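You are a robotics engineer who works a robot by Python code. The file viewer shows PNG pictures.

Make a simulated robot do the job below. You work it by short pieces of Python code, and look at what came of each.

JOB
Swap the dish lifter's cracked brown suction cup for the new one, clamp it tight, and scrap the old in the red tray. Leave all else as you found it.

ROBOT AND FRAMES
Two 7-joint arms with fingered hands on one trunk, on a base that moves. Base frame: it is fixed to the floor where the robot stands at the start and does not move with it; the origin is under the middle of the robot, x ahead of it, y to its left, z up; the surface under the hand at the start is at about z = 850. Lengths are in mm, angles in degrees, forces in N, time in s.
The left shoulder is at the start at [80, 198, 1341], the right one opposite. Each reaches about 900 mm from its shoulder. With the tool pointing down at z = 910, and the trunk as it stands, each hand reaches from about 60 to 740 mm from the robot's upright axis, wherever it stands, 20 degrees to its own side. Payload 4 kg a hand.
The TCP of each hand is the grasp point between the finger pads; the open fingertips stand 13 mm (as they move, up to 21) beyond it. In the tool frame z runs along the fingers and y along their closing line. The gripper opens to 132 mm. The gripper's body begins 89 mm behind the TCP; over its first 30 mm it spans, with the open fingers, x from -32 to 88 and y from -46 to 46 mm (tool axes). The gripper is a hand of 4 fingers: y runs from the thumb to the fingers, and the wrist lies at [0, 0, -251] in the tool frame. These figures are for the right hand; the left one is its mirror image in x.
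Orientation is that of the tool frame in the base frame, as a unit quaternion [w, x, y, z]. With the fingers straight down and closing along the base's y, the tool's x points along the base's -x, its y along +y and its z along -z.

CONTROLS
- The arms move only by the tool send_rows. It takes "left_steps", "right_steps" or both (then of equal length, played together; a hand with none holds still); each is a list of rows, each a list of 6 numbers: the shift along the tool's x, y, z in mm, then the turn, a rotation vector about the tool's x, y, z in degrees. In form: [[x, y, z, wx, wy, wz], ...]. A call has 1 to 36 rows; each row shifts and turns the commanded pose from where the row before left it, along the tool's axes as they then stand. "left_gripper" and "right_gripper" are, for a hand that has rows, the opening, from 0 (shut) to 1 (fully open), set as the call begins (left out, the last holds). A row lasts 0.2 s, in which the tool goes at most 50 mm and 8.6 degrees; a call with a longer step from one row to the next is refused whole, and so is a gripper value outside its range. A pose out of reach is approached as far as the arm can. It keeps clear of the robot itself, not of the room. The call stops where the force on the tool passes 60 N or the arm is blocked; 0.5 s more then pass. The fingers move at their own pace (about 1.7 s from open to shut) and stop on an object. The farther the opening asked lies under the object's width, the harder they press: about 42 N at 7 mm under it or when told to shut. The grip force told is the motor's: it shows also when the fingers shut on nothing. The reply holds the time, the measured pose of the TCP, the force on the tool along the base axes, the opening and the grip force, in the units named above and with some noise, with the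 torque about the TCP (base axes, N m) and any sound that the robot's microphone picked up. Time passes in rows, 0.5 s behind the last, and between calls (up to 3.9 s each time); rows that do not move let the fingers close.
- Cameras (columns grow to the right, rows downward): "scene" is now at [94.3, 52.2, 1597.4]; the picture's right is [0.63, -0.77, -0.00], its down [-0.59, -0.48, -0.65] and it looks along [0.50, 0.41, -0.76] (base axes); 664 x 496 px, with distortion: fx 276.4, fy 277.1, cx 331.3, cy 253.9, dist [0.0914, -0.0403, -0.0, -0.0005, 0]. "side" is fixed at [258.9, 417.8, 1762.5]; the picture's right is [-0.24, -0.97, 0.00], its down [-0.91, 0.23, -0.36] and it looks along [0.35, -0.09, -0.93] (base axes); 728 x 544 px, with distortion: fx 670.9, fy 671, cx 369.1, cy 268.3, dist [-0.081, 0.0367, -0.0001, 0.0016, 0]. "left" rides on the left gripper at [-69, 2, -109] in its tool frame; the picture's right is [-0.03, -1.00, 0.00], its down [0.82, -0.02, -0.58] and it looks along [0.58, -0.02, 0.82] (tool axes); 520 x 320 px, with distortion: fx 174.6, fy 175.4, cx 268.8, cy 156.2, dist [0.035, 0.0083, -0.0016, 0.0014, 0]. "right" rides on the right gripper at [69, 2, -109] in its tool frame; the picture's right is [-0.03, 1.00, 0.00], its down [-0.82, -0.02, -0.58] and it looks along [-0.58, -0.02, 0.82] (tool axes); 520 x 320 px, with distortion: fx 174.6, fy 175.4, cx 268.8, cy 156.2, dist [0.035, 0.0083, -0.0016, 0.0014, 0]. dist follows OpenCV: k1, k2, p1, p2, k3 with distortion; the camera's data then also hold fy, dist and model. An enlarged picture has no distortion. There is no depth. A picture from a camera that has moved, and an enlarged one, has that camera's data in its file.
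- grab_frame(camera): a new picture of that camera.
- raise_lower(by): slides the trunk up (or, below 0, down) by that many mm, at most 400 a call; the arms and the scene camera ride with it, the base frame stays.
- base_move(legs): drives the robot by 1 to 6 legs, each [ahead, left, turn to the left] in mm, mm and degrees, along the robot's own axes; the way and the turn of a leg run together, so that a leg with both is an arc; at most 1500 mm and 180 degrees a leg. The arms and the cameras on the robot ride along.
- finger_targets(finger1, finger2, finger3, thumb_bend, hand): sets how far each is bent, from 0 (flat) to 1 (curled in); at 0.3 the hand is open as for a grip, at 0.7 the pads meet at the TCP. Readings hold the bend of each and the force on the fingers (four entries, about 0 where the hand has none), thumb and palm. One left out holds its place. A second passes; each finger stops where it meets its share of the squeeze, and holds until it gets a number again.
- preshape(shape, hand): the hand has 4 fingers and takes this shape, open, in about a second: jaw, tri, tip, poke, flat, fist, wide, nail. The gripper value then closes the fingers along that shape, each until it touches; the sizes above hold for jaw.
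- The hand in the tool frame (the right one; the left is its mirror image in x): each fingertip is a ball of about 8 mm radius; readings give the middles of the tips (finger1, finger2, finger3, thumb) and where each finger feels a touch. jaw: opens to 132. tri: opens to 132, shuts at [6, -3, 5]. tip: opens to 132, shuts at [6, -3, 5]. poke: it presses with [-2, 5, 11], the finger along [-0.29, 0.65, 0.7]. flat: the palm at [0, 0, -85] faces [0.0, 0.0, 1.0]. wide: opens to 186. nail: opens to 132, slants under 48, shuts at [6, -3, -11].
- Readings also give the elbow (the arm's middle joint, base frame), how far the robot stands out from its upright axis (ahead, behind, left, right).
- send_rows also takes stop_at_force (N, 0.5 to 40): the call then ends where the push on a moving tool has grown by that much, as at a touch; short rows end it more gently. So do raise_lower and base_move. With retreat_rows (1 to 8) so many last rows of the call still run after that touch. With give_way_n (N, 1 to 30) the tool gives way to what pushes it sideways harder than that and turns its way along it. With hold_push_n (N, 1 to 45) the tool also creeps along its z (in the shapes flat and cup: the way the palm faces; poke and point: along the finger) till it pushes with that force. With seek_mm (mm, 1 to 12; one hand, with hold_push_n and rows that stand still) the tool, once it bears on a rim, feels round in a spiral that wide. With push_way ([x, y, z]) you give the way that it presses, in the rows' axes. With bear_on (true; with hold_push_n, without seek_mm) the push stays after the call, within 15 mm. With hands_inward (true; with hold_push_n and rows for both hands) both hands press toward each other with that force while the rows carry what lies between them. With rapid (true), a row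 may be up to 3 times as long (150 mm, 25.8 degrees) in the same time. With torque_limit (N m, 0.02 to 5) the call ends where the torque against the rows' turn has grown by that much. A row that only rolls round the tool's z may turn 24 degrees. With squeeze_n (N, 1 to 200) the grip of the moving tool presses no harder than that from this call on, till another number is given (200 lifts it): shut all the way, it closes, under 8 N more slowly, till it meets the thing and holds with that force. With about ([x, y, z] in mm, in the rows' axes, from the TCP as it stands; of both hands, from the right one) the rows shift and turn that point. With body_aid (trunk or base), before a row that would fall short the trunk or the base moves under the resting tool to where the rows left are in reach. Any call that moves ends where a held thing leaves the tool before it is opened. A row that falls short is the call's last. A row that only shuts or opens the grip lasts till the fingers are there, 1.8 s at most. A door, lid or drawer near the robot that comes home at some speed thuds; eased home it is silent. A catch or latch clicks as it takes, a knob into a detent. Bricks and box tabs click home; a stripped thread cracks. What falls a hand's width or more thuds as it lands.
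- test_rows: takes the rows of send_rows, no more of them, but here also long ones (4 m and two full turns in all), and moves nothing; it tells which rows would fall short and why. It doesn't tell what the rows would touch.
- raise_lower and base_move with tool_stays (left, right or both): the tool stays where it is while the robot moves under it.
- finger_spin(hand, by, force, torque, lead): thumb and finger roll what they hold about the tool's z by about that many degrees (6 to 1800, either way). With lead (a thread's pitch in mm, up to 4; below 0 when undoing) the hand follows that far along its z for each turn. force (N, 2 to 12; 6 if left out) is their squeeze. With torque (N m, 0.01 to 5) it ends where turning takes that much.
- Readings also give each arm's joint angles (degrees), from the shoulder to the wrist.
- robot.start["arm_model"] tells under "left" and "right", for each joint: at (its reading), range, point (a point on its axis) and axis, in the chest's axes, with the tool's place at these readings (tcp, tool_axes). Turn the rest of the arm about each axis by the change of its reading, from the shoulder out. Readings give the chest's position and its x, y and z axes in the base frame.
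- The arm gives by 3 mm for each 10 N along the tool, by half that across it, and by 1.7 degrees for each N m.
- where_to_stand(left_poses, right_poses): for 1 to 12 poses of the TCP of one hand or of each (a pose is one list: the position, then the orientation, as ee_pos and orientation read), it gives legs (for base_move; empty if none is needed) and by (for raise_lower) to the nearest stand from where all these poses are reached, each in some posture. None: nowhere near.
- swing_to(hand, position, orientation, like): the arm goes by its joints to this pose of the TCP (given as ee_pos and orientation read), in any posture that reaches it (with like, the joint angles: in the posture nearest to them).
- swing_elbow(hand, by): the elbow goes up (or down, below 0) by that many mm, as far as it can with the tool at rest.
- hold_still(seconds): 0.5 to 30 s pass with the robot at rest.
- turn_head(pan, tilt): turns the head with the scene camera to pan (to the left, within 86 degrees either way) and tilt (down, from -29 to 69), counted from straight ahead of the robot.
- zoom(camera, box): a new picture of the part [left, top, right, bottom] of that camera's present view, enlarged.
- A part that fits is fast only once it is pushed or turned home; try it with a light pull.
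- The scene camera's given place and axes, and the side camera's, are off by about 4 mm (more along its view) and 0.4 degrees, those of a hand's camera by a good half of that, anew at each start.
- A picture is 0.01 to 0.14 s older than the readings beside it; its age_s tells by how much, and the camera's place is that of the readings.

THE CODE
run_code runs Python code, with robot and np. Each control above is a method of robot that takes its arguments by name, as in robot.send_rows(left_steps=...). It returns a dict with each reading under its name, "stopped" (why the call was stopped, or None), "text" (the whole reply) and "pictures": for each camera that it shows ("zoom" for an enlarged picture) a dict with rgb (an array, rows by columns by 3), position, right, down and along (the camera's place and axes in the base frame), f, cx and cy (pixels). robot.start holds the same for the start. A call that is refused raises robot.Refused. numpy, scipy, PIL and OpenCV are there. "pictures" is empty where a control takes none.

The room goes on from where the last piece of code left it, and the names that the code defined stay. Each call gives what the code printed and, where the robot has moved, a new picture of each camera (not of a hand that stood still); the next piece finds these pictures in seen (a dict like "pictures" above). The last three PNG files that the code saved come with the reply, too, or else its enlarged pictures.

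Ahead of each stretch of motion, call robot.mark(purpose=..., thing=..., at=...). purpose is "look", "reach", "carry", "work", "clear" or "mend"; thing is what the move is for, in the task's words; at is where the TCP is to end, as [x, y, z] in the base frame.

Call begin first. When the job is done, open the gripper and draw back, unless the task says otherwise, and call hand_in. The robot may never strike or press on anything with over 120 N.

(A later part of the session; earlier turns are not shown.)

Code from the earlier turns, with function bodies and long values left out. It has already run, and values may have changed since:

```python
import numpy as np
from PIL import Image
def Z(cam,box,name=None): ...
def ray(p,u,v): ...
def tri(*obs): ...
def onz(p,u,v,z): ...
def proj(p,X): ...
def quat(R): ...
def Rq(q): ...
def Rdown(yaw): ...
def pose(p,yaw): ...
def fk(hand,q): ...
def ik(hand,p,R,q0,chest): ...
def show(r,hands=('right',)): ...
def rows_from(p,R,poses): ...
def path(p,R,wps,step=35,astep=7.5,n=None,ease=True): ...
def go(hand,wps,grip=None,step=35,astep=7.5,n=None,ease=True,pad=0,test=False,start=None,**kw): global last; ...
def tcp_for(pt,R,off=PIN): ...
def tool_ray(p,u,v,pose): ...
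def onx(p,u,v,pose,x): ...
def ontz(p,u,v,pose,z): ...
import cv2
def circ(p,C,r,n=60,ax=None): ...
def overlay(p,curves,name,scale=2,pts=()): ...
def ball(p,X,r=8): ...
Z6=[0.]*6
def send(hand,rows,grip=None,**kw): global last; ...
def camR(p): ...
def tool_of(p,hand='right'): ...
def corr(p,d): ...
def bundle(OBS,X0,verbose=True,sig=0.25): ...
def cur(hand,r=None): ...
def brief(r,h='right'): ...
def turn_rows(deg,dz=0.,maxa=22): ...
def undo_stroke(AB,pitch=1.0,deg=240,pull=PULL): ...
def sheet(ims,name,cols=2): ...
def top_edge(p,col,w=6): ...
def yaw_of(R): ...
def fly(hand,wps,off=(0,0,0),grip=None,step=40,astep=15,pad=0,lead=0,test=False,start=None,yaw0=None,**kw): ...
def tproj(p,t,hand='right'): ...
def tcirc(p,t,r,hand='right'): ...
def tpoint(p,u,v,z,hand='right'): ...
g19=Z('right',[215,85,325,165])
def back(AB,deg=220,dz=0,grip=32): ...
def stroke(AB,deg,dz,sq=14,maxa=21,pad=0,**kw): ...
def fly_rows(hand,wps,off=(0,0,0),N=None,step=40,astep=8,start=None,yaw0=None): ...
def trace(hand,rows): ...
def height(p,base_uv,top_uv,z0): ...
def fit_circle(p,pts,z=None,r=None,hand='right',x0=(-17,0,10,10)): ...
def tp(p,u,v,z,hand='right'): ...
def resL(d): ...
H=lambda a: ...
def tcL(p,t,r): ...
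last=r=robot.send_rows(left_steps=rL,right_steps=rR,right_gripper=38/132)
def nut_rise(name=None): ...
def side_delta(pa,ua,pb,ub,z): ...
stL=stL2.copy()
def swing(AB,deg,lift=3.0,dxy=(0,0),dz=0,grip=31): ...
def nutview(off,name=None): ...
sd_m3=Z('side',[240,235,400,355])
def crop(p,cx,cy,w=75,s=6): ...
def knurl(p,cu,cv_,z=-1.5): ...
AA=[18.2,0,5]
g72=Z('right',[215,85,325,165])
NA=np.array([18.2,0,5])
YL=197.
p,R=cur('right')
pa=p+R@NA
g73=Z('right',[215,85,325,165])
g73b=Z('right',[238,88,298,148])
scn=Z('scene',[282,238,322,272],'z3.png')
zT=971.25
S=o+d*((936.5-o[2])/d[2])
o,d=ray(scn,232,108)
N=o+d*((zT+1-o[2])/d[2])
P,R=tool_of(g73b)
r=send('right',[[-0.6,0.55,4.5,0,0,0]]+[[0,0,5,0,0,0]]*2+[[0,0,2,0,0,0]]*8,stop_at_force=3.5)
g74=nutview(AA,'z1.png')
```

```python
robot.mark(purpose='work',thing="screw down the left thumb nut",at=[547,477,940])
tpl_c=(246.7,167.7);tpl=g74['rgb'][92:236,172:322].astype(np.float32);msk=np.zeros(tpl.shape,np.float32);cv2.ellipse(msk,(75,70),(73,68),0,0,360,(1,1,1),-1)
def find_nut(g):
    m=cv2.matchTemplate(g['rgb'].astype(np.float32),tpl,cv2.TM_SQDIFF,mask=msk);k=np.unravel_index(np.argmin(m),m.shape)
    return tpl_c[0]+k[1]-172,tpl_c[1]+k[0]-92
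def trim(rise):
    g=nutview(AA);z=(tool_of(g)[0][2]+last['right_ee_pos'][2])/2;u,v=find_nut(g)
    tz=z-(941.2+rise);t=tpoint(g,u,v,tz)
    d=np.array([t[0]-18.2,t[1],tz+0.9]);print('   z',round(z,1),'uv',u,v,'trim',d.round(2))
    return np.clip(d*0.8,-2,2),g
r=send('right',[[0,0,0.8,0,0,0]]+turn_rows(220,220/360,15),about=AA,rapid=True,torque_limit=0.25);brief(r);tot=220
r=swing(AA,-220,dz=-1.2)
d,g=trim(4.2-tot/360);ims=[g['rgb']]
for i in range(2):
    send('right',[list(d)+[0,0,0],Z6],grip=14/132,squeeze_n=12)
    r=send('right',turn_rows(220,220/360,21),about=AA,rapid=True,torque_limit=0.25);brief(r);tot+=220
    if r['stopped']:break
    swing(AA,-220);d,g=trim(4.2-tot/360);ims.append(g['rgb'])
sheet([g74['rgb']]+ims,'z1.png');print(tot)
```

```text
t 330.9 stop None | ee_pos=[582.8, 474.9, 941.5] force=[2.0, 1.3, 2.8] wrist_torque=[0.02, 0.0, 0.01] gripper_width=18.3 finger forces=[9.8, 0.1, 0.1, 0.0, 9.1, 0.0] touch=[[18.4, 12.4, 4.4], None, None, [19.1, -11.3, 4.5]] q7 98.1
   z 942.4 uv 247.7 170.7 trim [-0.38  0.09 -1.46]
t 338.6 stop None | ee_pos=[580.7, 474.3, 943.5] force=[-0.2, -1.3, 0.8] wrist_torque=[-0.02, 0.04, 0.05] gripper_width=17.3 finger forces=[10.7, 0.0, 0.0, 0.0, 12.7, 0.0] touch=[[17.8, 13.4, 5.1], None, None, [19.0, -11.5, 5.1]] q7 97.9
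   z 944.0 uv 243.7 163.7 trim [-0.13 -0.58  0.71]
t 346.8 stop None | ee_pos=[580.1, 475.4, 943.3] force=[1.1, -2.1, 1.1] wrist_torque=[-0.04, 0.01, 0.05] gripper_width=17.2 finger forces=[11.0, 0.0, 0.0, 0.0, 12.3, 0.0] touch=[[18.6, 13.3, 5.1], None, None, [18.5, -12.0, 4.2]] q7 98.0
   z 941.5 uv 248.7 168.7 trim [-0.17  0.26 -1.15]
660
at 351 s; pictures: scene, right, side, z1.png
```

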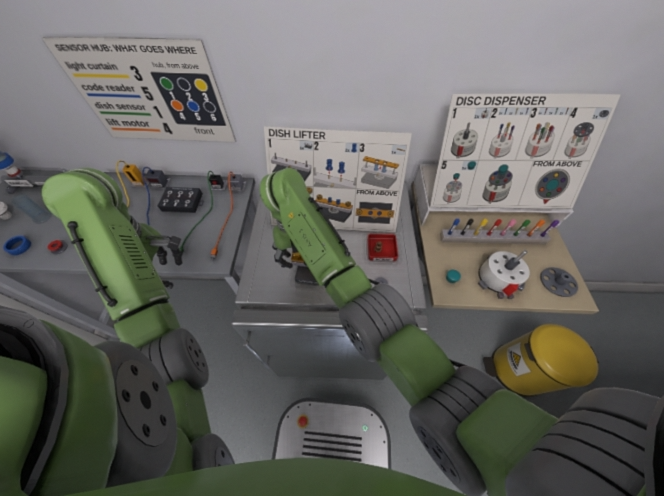

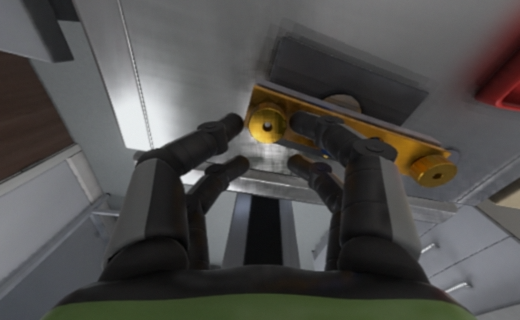

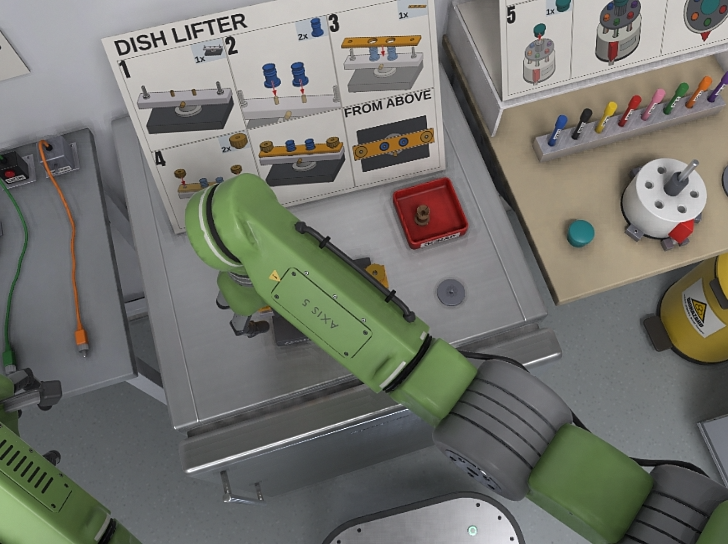

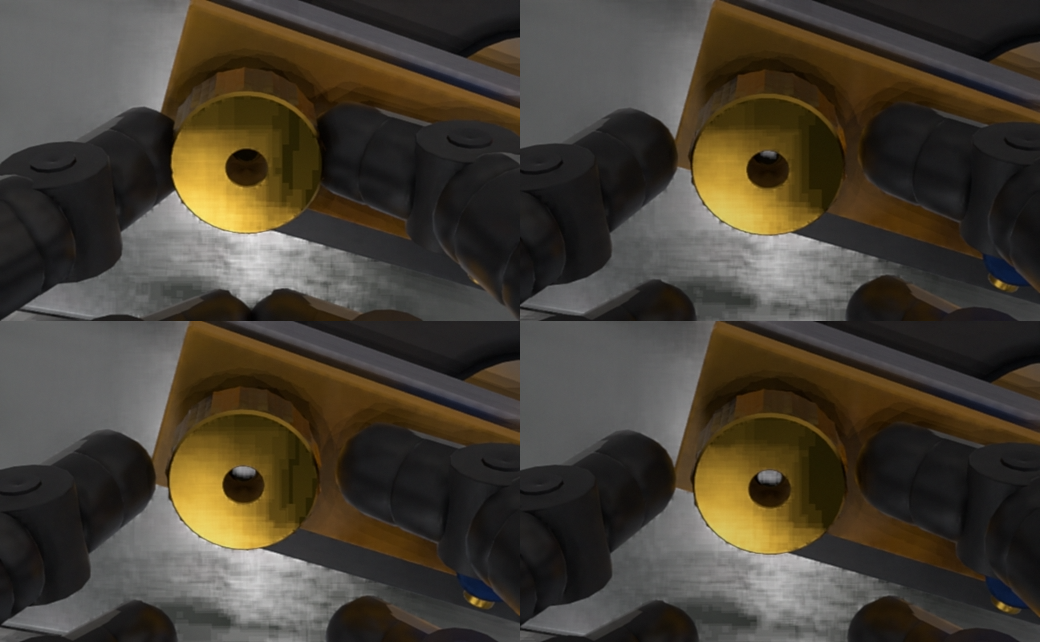

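```python
ims=[]
for i in range(3):
    send('right',[list(d)+[0,0,0],Z6],grip=14/132,squeeze_n=12)
    r=send('right',turn_rows(220,220/360,21),about=AA,rapid=True,torque_limit=0.25);brief(r);tot+=220
    if r['stopped']:break
    swing(AA,-220);d,g=trim(4.2-tot/360);ims.append(g['rgb'])
sheet(ims+[g19['rgb']],'z1.png');print(tot)
sd_n=Z('side',[240,235,400,355]);Image.fromarray(((sd_n['rgb'].astype(int)+sd_m3['rgb'])//2).astype(np.uint8)).save('z2.png')
```

```text
t 355.5 stop None | ee_pos=[582.1, 475.2, 942.1] force=[-1.0, -0.3, -0.4] wrist_torque=[0.01, 0.02, 0.01] gripper_width=17.7 finger forces=[11.2, 0.0, 0.0, 0.0, 11.7, 0.0] touch=[[17.8, 13.1, 5.0], None, None, [18.1, -11.5, 5.4]] q7 98.0
   z 942.7 uv 246.7 168.7 trim [-1.03 -0.11  0.65]
t 363.8 stop None | ee_pos=[580.9, 475.4, 940.9] force=[-0.1, -0.3, -0.1] wrist_torque=[0.0, 0.04, 0.03] gripper_width=16.9 finger forces=[12.1, 0.1, 0.0, 0.0, 12.2, 0.0] touch=[[19.5, 11.4, 5.4], None, None, [18.1, -12.3, 4.9]] q7 98.8
   z 940.9 uv 244.7 166.7 trim [-0.1 -0.4 -0.5]
t 372.2 stop None | ee_pos=[581.2, 476.4, 940.5] force=[1.1, -1.9, 0.2] wrist_torque=[-0.05, 0.01, 0.05] gripper_width=16.3 finger forces=[11.5, 0.0, 0.0, 0.0, 13.3, 0.1] touch=[[19.5, 11.7, 5.5], None, None, [17.8, -13.5, 5.9]] q7 99.0
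   z 940.2 uv 248.7 163.7 trim [ 0.49  0.28 -0.64]
1320
at 376 s; pictures: scene, side, z1.png, z2.png
```

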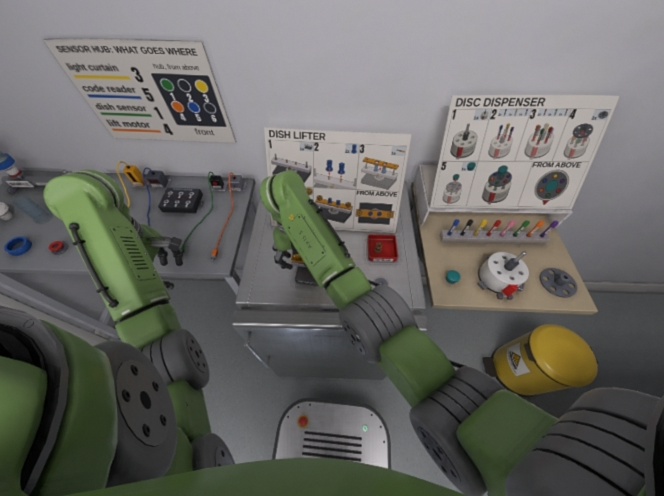

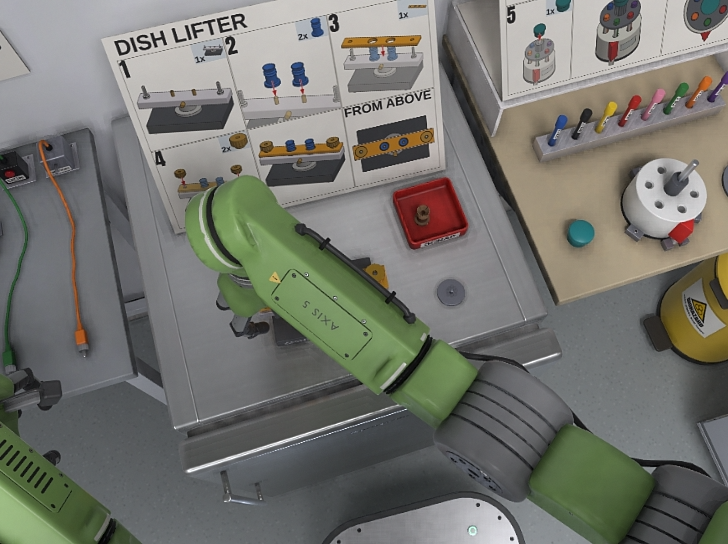

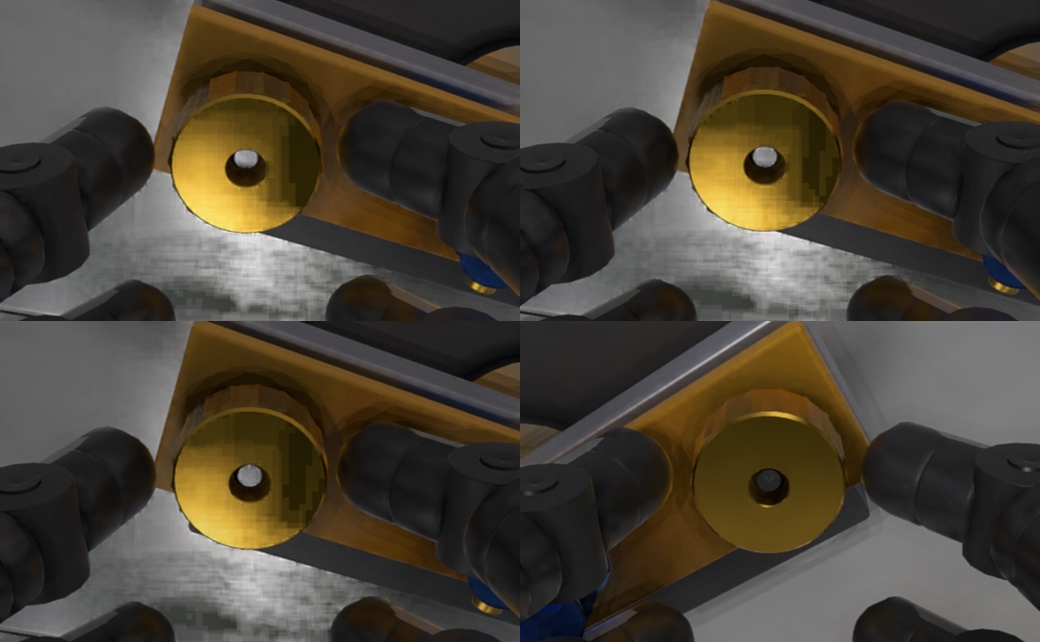

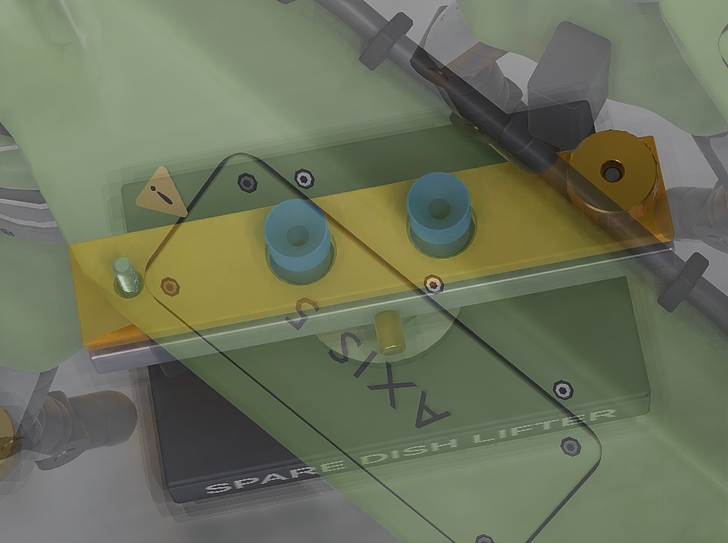

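```python
robot.mark(purpose='work',thing="tighten the left thumb nut",at=[582,478,940])
r=send('right',[[d[0],d[1],-0.9,0,0,0]]+[Z6]*3,grip=10/132,squeeze_n=40);brief(r)
g75=Z('right',[215,85,325,165]);y0=yaw_of(tool_of(g75)[1])
r=send('right',[[0,0,0.023,0,0,8.4]]*18+[[0,0,0.012,0,0,4.5]]*16,about=AA,torque_limit=0.33);brief(r)
print('\n'.join(l for l in r['text'].split('\n') if not l.startswith(('left','right_','chest','stands','robot','head','trunk'))))
g76=Z('right',[215,85,325,165]);print(y0,yaw_of(tool_of(g76)[1]),tool_of(g76)[0]);sheet([g75['rgb'],g76['rgb']],'z1.png')
a=Z('side',[240,235,400,355]);Image.fromarray(((a['rgb'].astype(int)+sd_m3['rgb'])//2).astype(np.uint8)).save('z2.png')
```

```text
t 377.6 stop None | ee_pos=[547.3, 479.0, 939.3] force=[-0.5, -0.5, -0.2] mean force=[-0.64, -0.61, -0.12] wrist_torque=[-0.07, 0.09, -0.08] gripper_width=19.7 finger forces=[37.2, 0.0, 0.0, 0.0, 36.7, 0.0] touch=[[18.6, 13.1, 3.8], None, None, [18.4, -11.4, 4.0]] q7 -114.8
t 386.2 stop stopped in row 33 (right hand): the torque grew by the amount asked; the commanded pose is now the measured one | ee_pos=[582.4, 476.8, 939.6] force=[2.8, -1.7, 0.2] wrist_torque=[-0.03, -0.01, 0.3] gripper_width=19.6 finger forces=[39.3, 0.0, 0.1, 0.0, 40.1, 0.0] touch=[[18.3, 13.4, 3.3], None, None, [18.2, -12.1, 4.2]] q7 94.8
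time_s: 386.2
right joints allow a turn about the tool's z of: [70.0, -280.0]
stopped in row 33 (right hand): the torque grew by the amount asked; the commanded pose is now the measured one
-163.0925439901806 -18.419325498991984 [581.78847952 475.17376652 940.91283397]
at 386 s; pictures: scene, right, side, z1.png, z2.png
```

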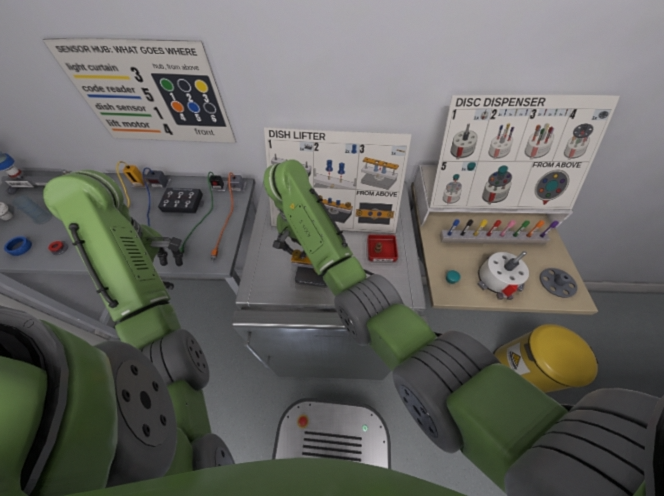

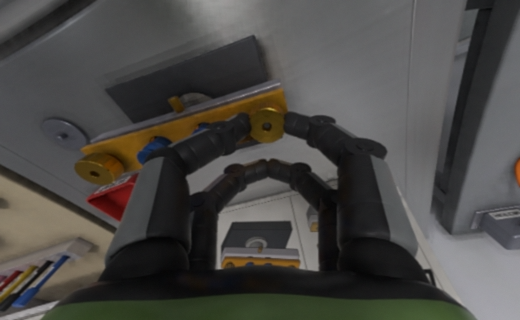

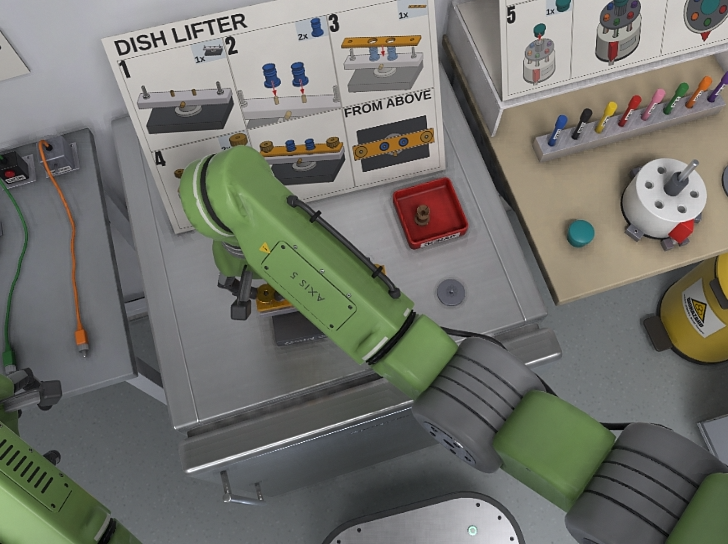

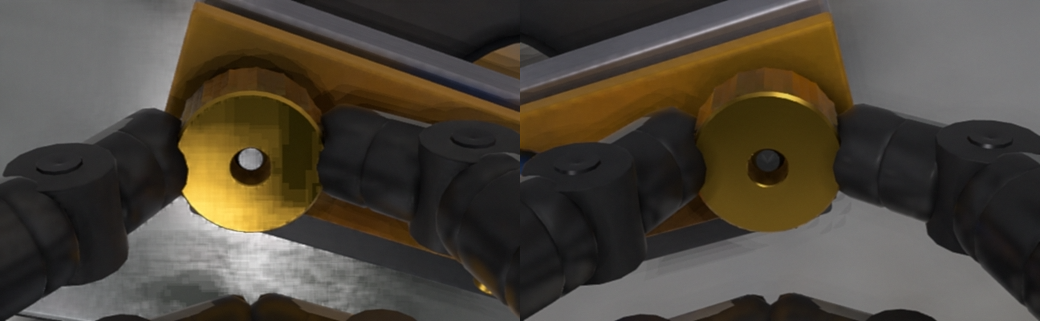

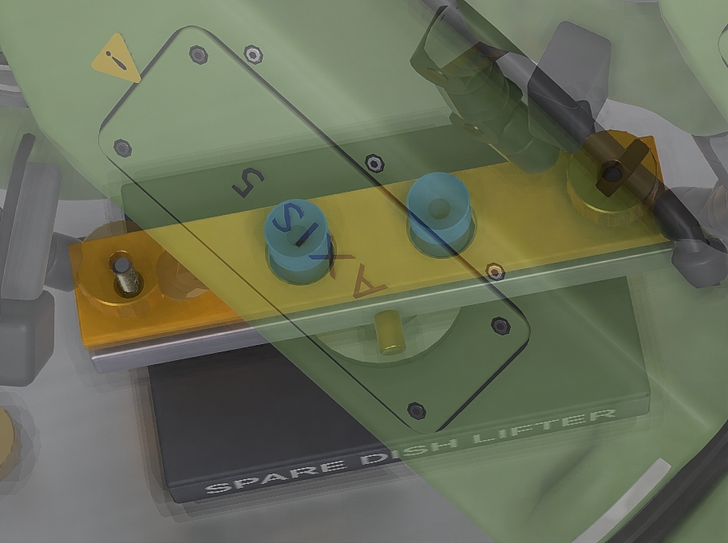

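```python
r=send('right',[[0,0,0,0,0,1.2]]*3,about=AA,torque_limit=0.14);brief(r)
print('\n'.join(l for l in r['text'].split('\n') if not l.startswith(('left','right_','chest','stands','robot','head','trunk'))))
g77=Z('right',[215,85,325,165]);print(yaw_of(tool_of(g77)[1]),tool_of(g77)[0]);sheet([g76['rgb'],g77['rgb']],'z1.png')
a=Z('side',[240,235,400,355]);Image.fromarray(((a['rgb'].astype(int)+sd_m3['rgb'])//2).astype(np.uint8)).save('z2.png')
```

```text
t 387.3 stop None | ee_pos=[580.9, 475.7, 940.0] force=[1.4, 0.9, -0.6] wrist_torque=[-0.01, -0.02, 0.3] gripper_width=19.6 finger forces=[40.9, 0.1, 0.1, 0.1, 39.9, 0.0] touch=[[18.0, 12.9, 4.6], None, None, [18.4, -11.7, 4.1]] q7 98.0
time_s: 387.3
right joints allow a turn about the tool's z of: [70.0, -280.0]
-22.11878376545335 [579.40914977 475.46392529 940.72151682]
at 387 s; pictures: scene, right, side, z1.png, z2.png
```

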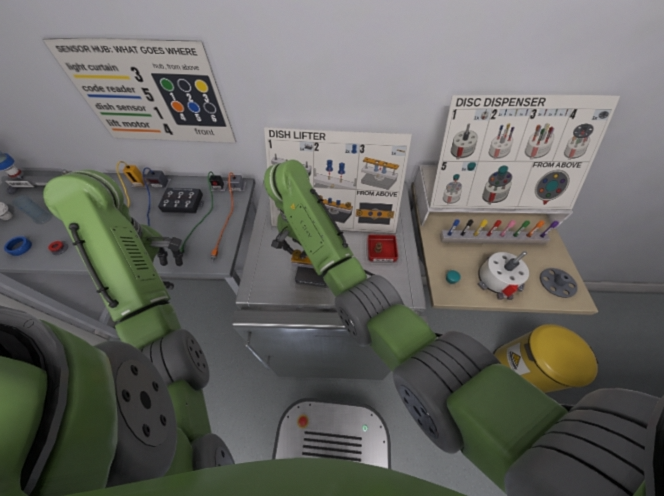

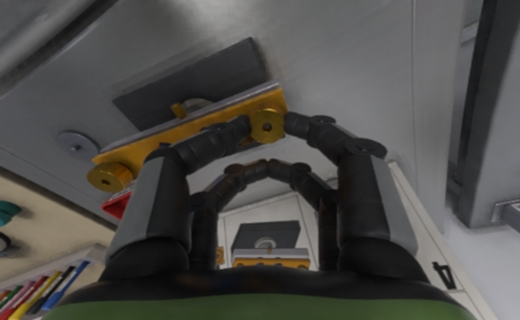

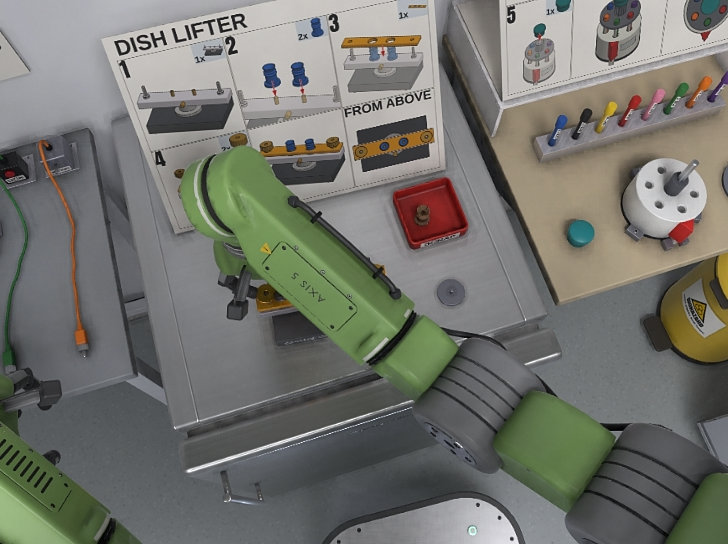

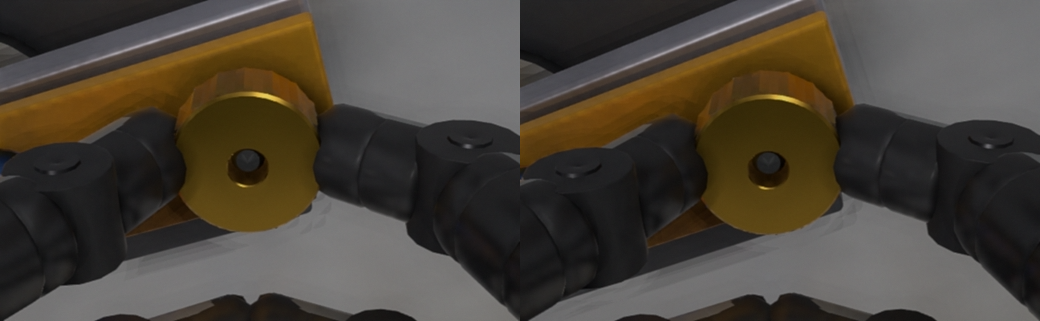

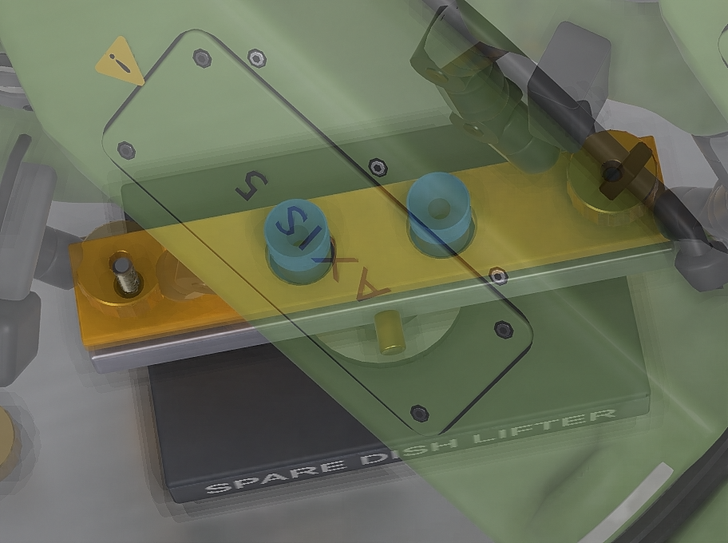

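```python
g77b=Z('right',[240,100,296,150])
r=send('right',[[0,0,0,0,0,1.5]]*4+[Z6]*2,about=AA,torque_limit=0.12);brief(r)
print('\n'.join(l for l in r['text'].split('\n') if not l.startswith(('left','right_','chest','stands','robot','head','trunk'))))
g78=Z('right',[240,100,296,150]);print(yaw_of(tool_of(g78)[1]),tool_of(g78)[0]);sheet([g77b['rgb'],g78['rgb']],'z1.png')
a=Z('side',[240,235,400,355]);Image.fromarray(((a['rgb'].astype(int)+sd_m3['rgb'])//2).astype(np.uint8)).save('z2.png')
```

```text
t 389.0 stop None | ee_pos=[580.7, 473.2, 940.3] force=[1.8, 0.6, 0.3] mean force=[1.97, 1.61, -0.63] wrist_torque=[-0.03, -0.06, 0.4] gripper_width=19.5 finger forces=[41.4, 0.0, 0.0, 0.1, 39.9, 0.0] touch=[[18.2, 12.8, 4.0], None, None, [19.1, -12.2, 4.0]] q7 103.2
time_s: 389.0
right joints allow a turn about the tool's z of: [70.0, -290.0]
-27.9394378052191 [579.23715484 473.63451755 941.3781279 ]
at 389 s; pictures: scene, right, side, z1.png, z2.png
```

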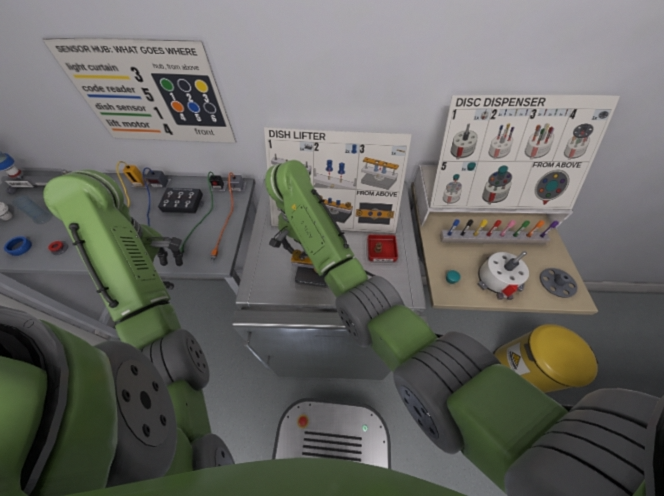

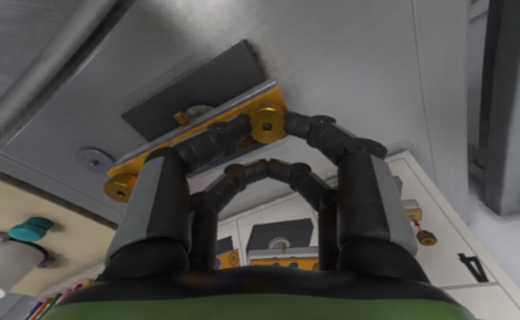

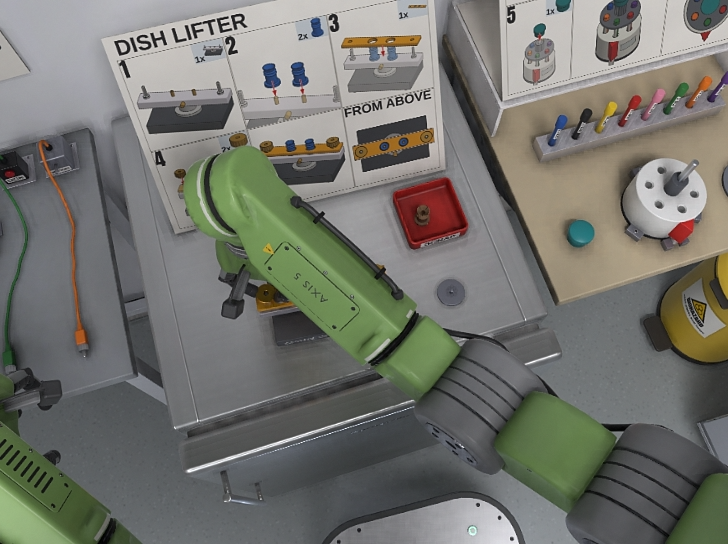

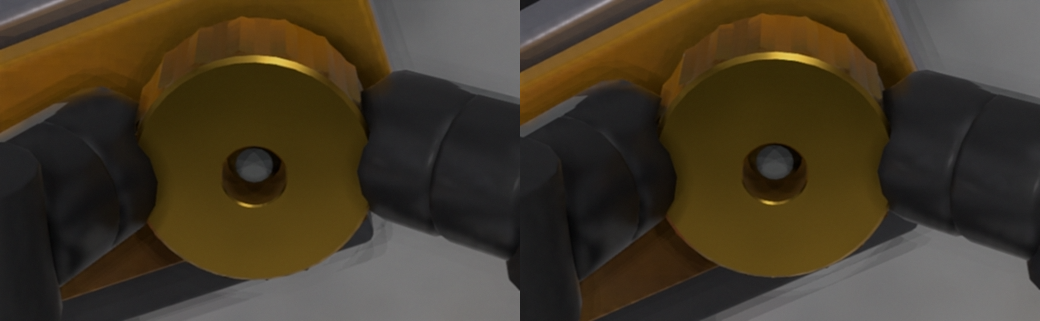

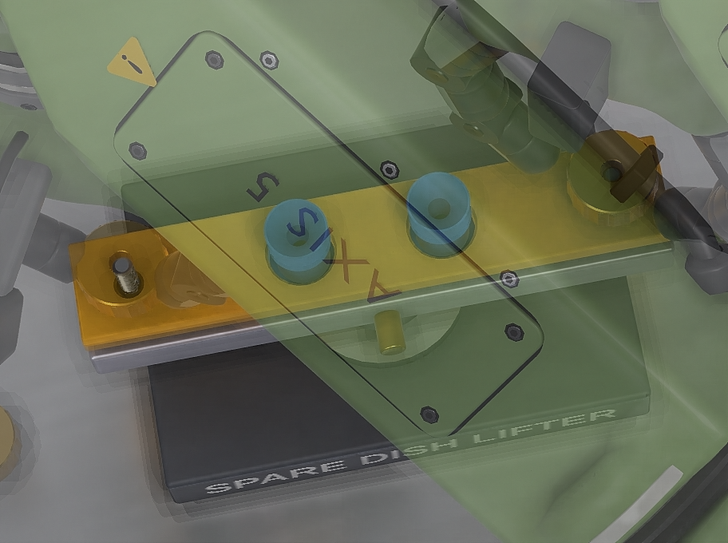

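```python
robot.mark(purpose='clear',thing="dish lifter",at=[470,170,1020])
r=send('right',[Z6]*4,grip=29/132);brief(r)
assert max(r['right_finger forces'][0],r['right_finger forces'][4])<0.5
r=send('right',[[0,0,-8,0,0,0],[0,0,-18,0,0,0],[0,0,-20,0,0,0]]);brief(r)
rR=fly_rows('right',[([555,410,1010],-20),([470,170,1020],0)],step=40)
last=r=robot.send_rows(right_steps=rR,left_steps=[Z6]*len(rR),right_gripper=1,left_gripper=1);brief(r);brief(r,'left')
fa=Z('side',[240,235,400,355],'z1.png');fb_=Z('scene',[286,238,356,290],'z2.png');fc=Z('side',[380,165,500,320],'z3.png')
```

```text
t 390.9 stop None | ee_pos=[580.6, 473.4, 940.6] force=[-0.4, 1.0, 0.2] mean force=[0.48, 0.38, -0.29] wrist_torque=[0.0, 0.02, 0.02] gripper_width=29.8 finger forces=[0.0, 0.0, 0.1, 0.0, 0.0, 0.0] q7 103.7
t 392.4 stop None | ee_pos=[579.6, 474.1, 987.3] force=[0.5, -0.5, -1.3] wrist_torque=[-0.01, -0.03, 0.01] gripper_width=27.8 finger forces=[0.0, 0.1, 0.0, 0.0, 0.0, 0.1] q7 92.7
t 394.7 stop None | ee_pos=[484.0, 208.5, 1016.5] force=[0.3, -0.4, -0.4] wrist_torque=[0.01, -0.01, -0.03] gripper_width=131.6 finger forces=[0.0, 0.1, 0.0, 0.0, 0.0, 0.1] q7 30.0
   >> right hand out of reach, approached as far as the arm can: row 9 (row 9: joint 3, 6 at its end (1 is at the shoulder); short by 22.0 mm and 1.0 degrees)
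t 394.7 stop None | ee_pos=[439.1, 768.4, 1005.7] force=[-0.3, 0.1, 0.3] wrist_torque=[0.0, -0.03, 0.05] gripper_width=130.7 finger forces=[0.1, 0.0, 0.1, 0.0, 0.0, 0.0] q7 76.3
   >> right hand out of reach, approached as far as the arm can: row 9 (row 9: joint 3, 6 at its end (1 is at the shoulder); short by 22.0 mm and 1.0 degrees)
at 395 s; pictures: scene, right, left, side, z1.png, z2.png, z3.png
```

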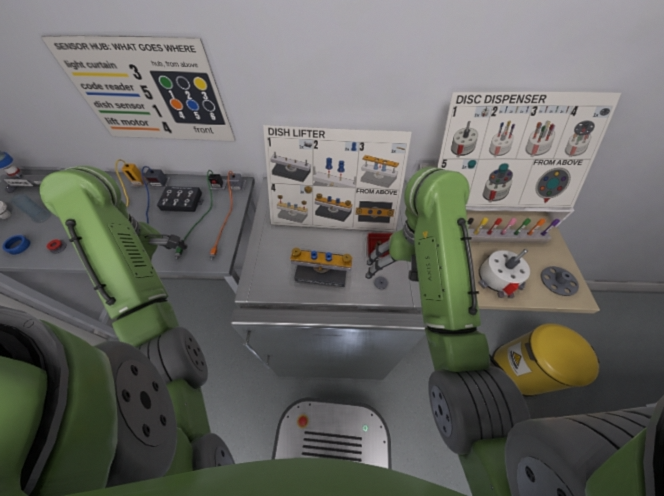

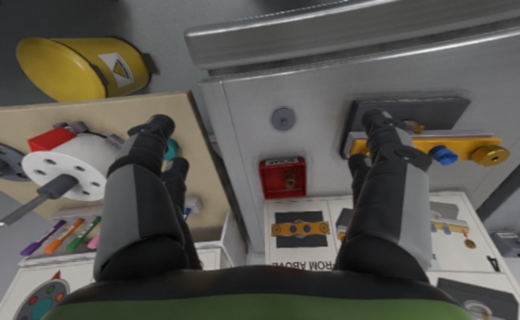

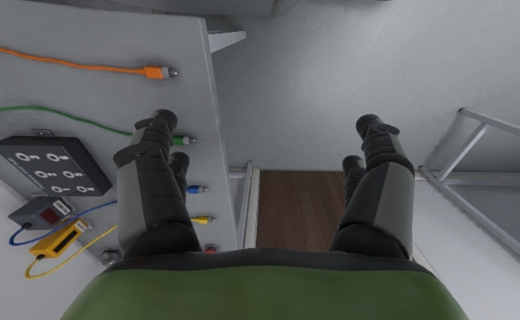

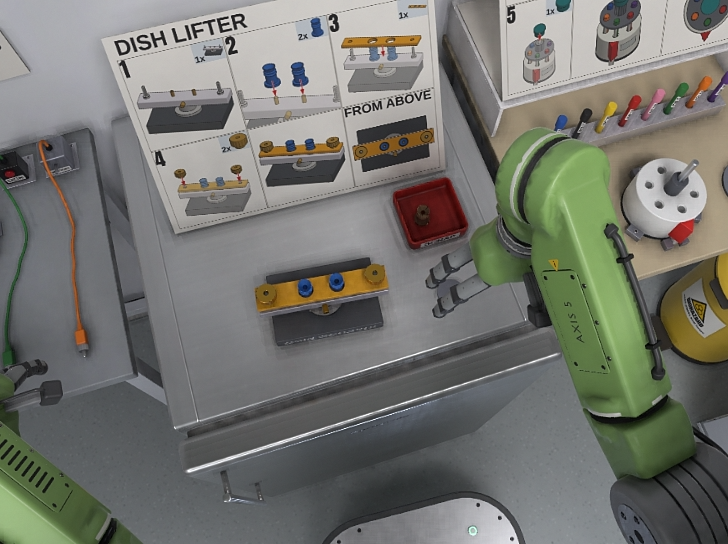

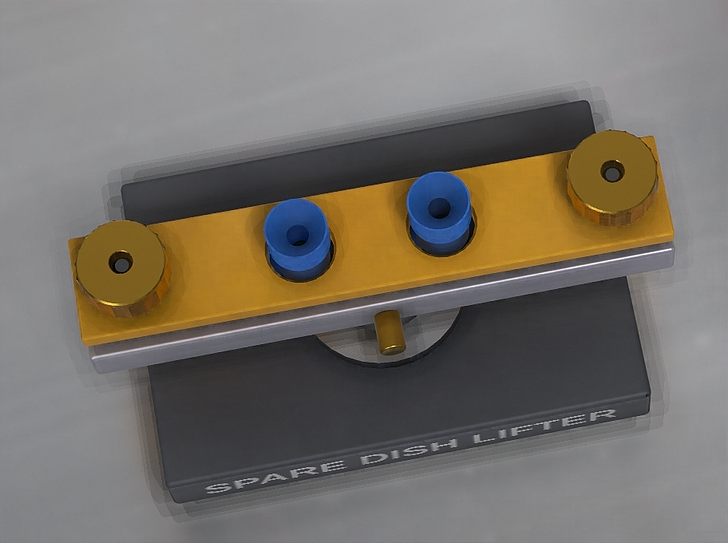

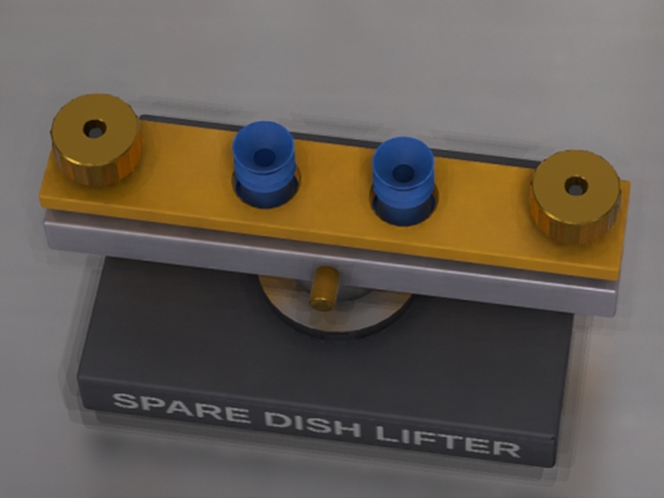

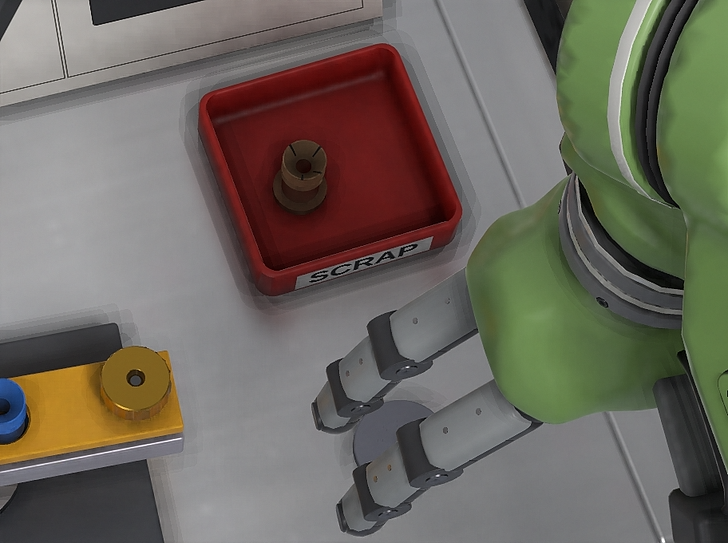

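Request:
hand_in()

```text
Handed in.
```

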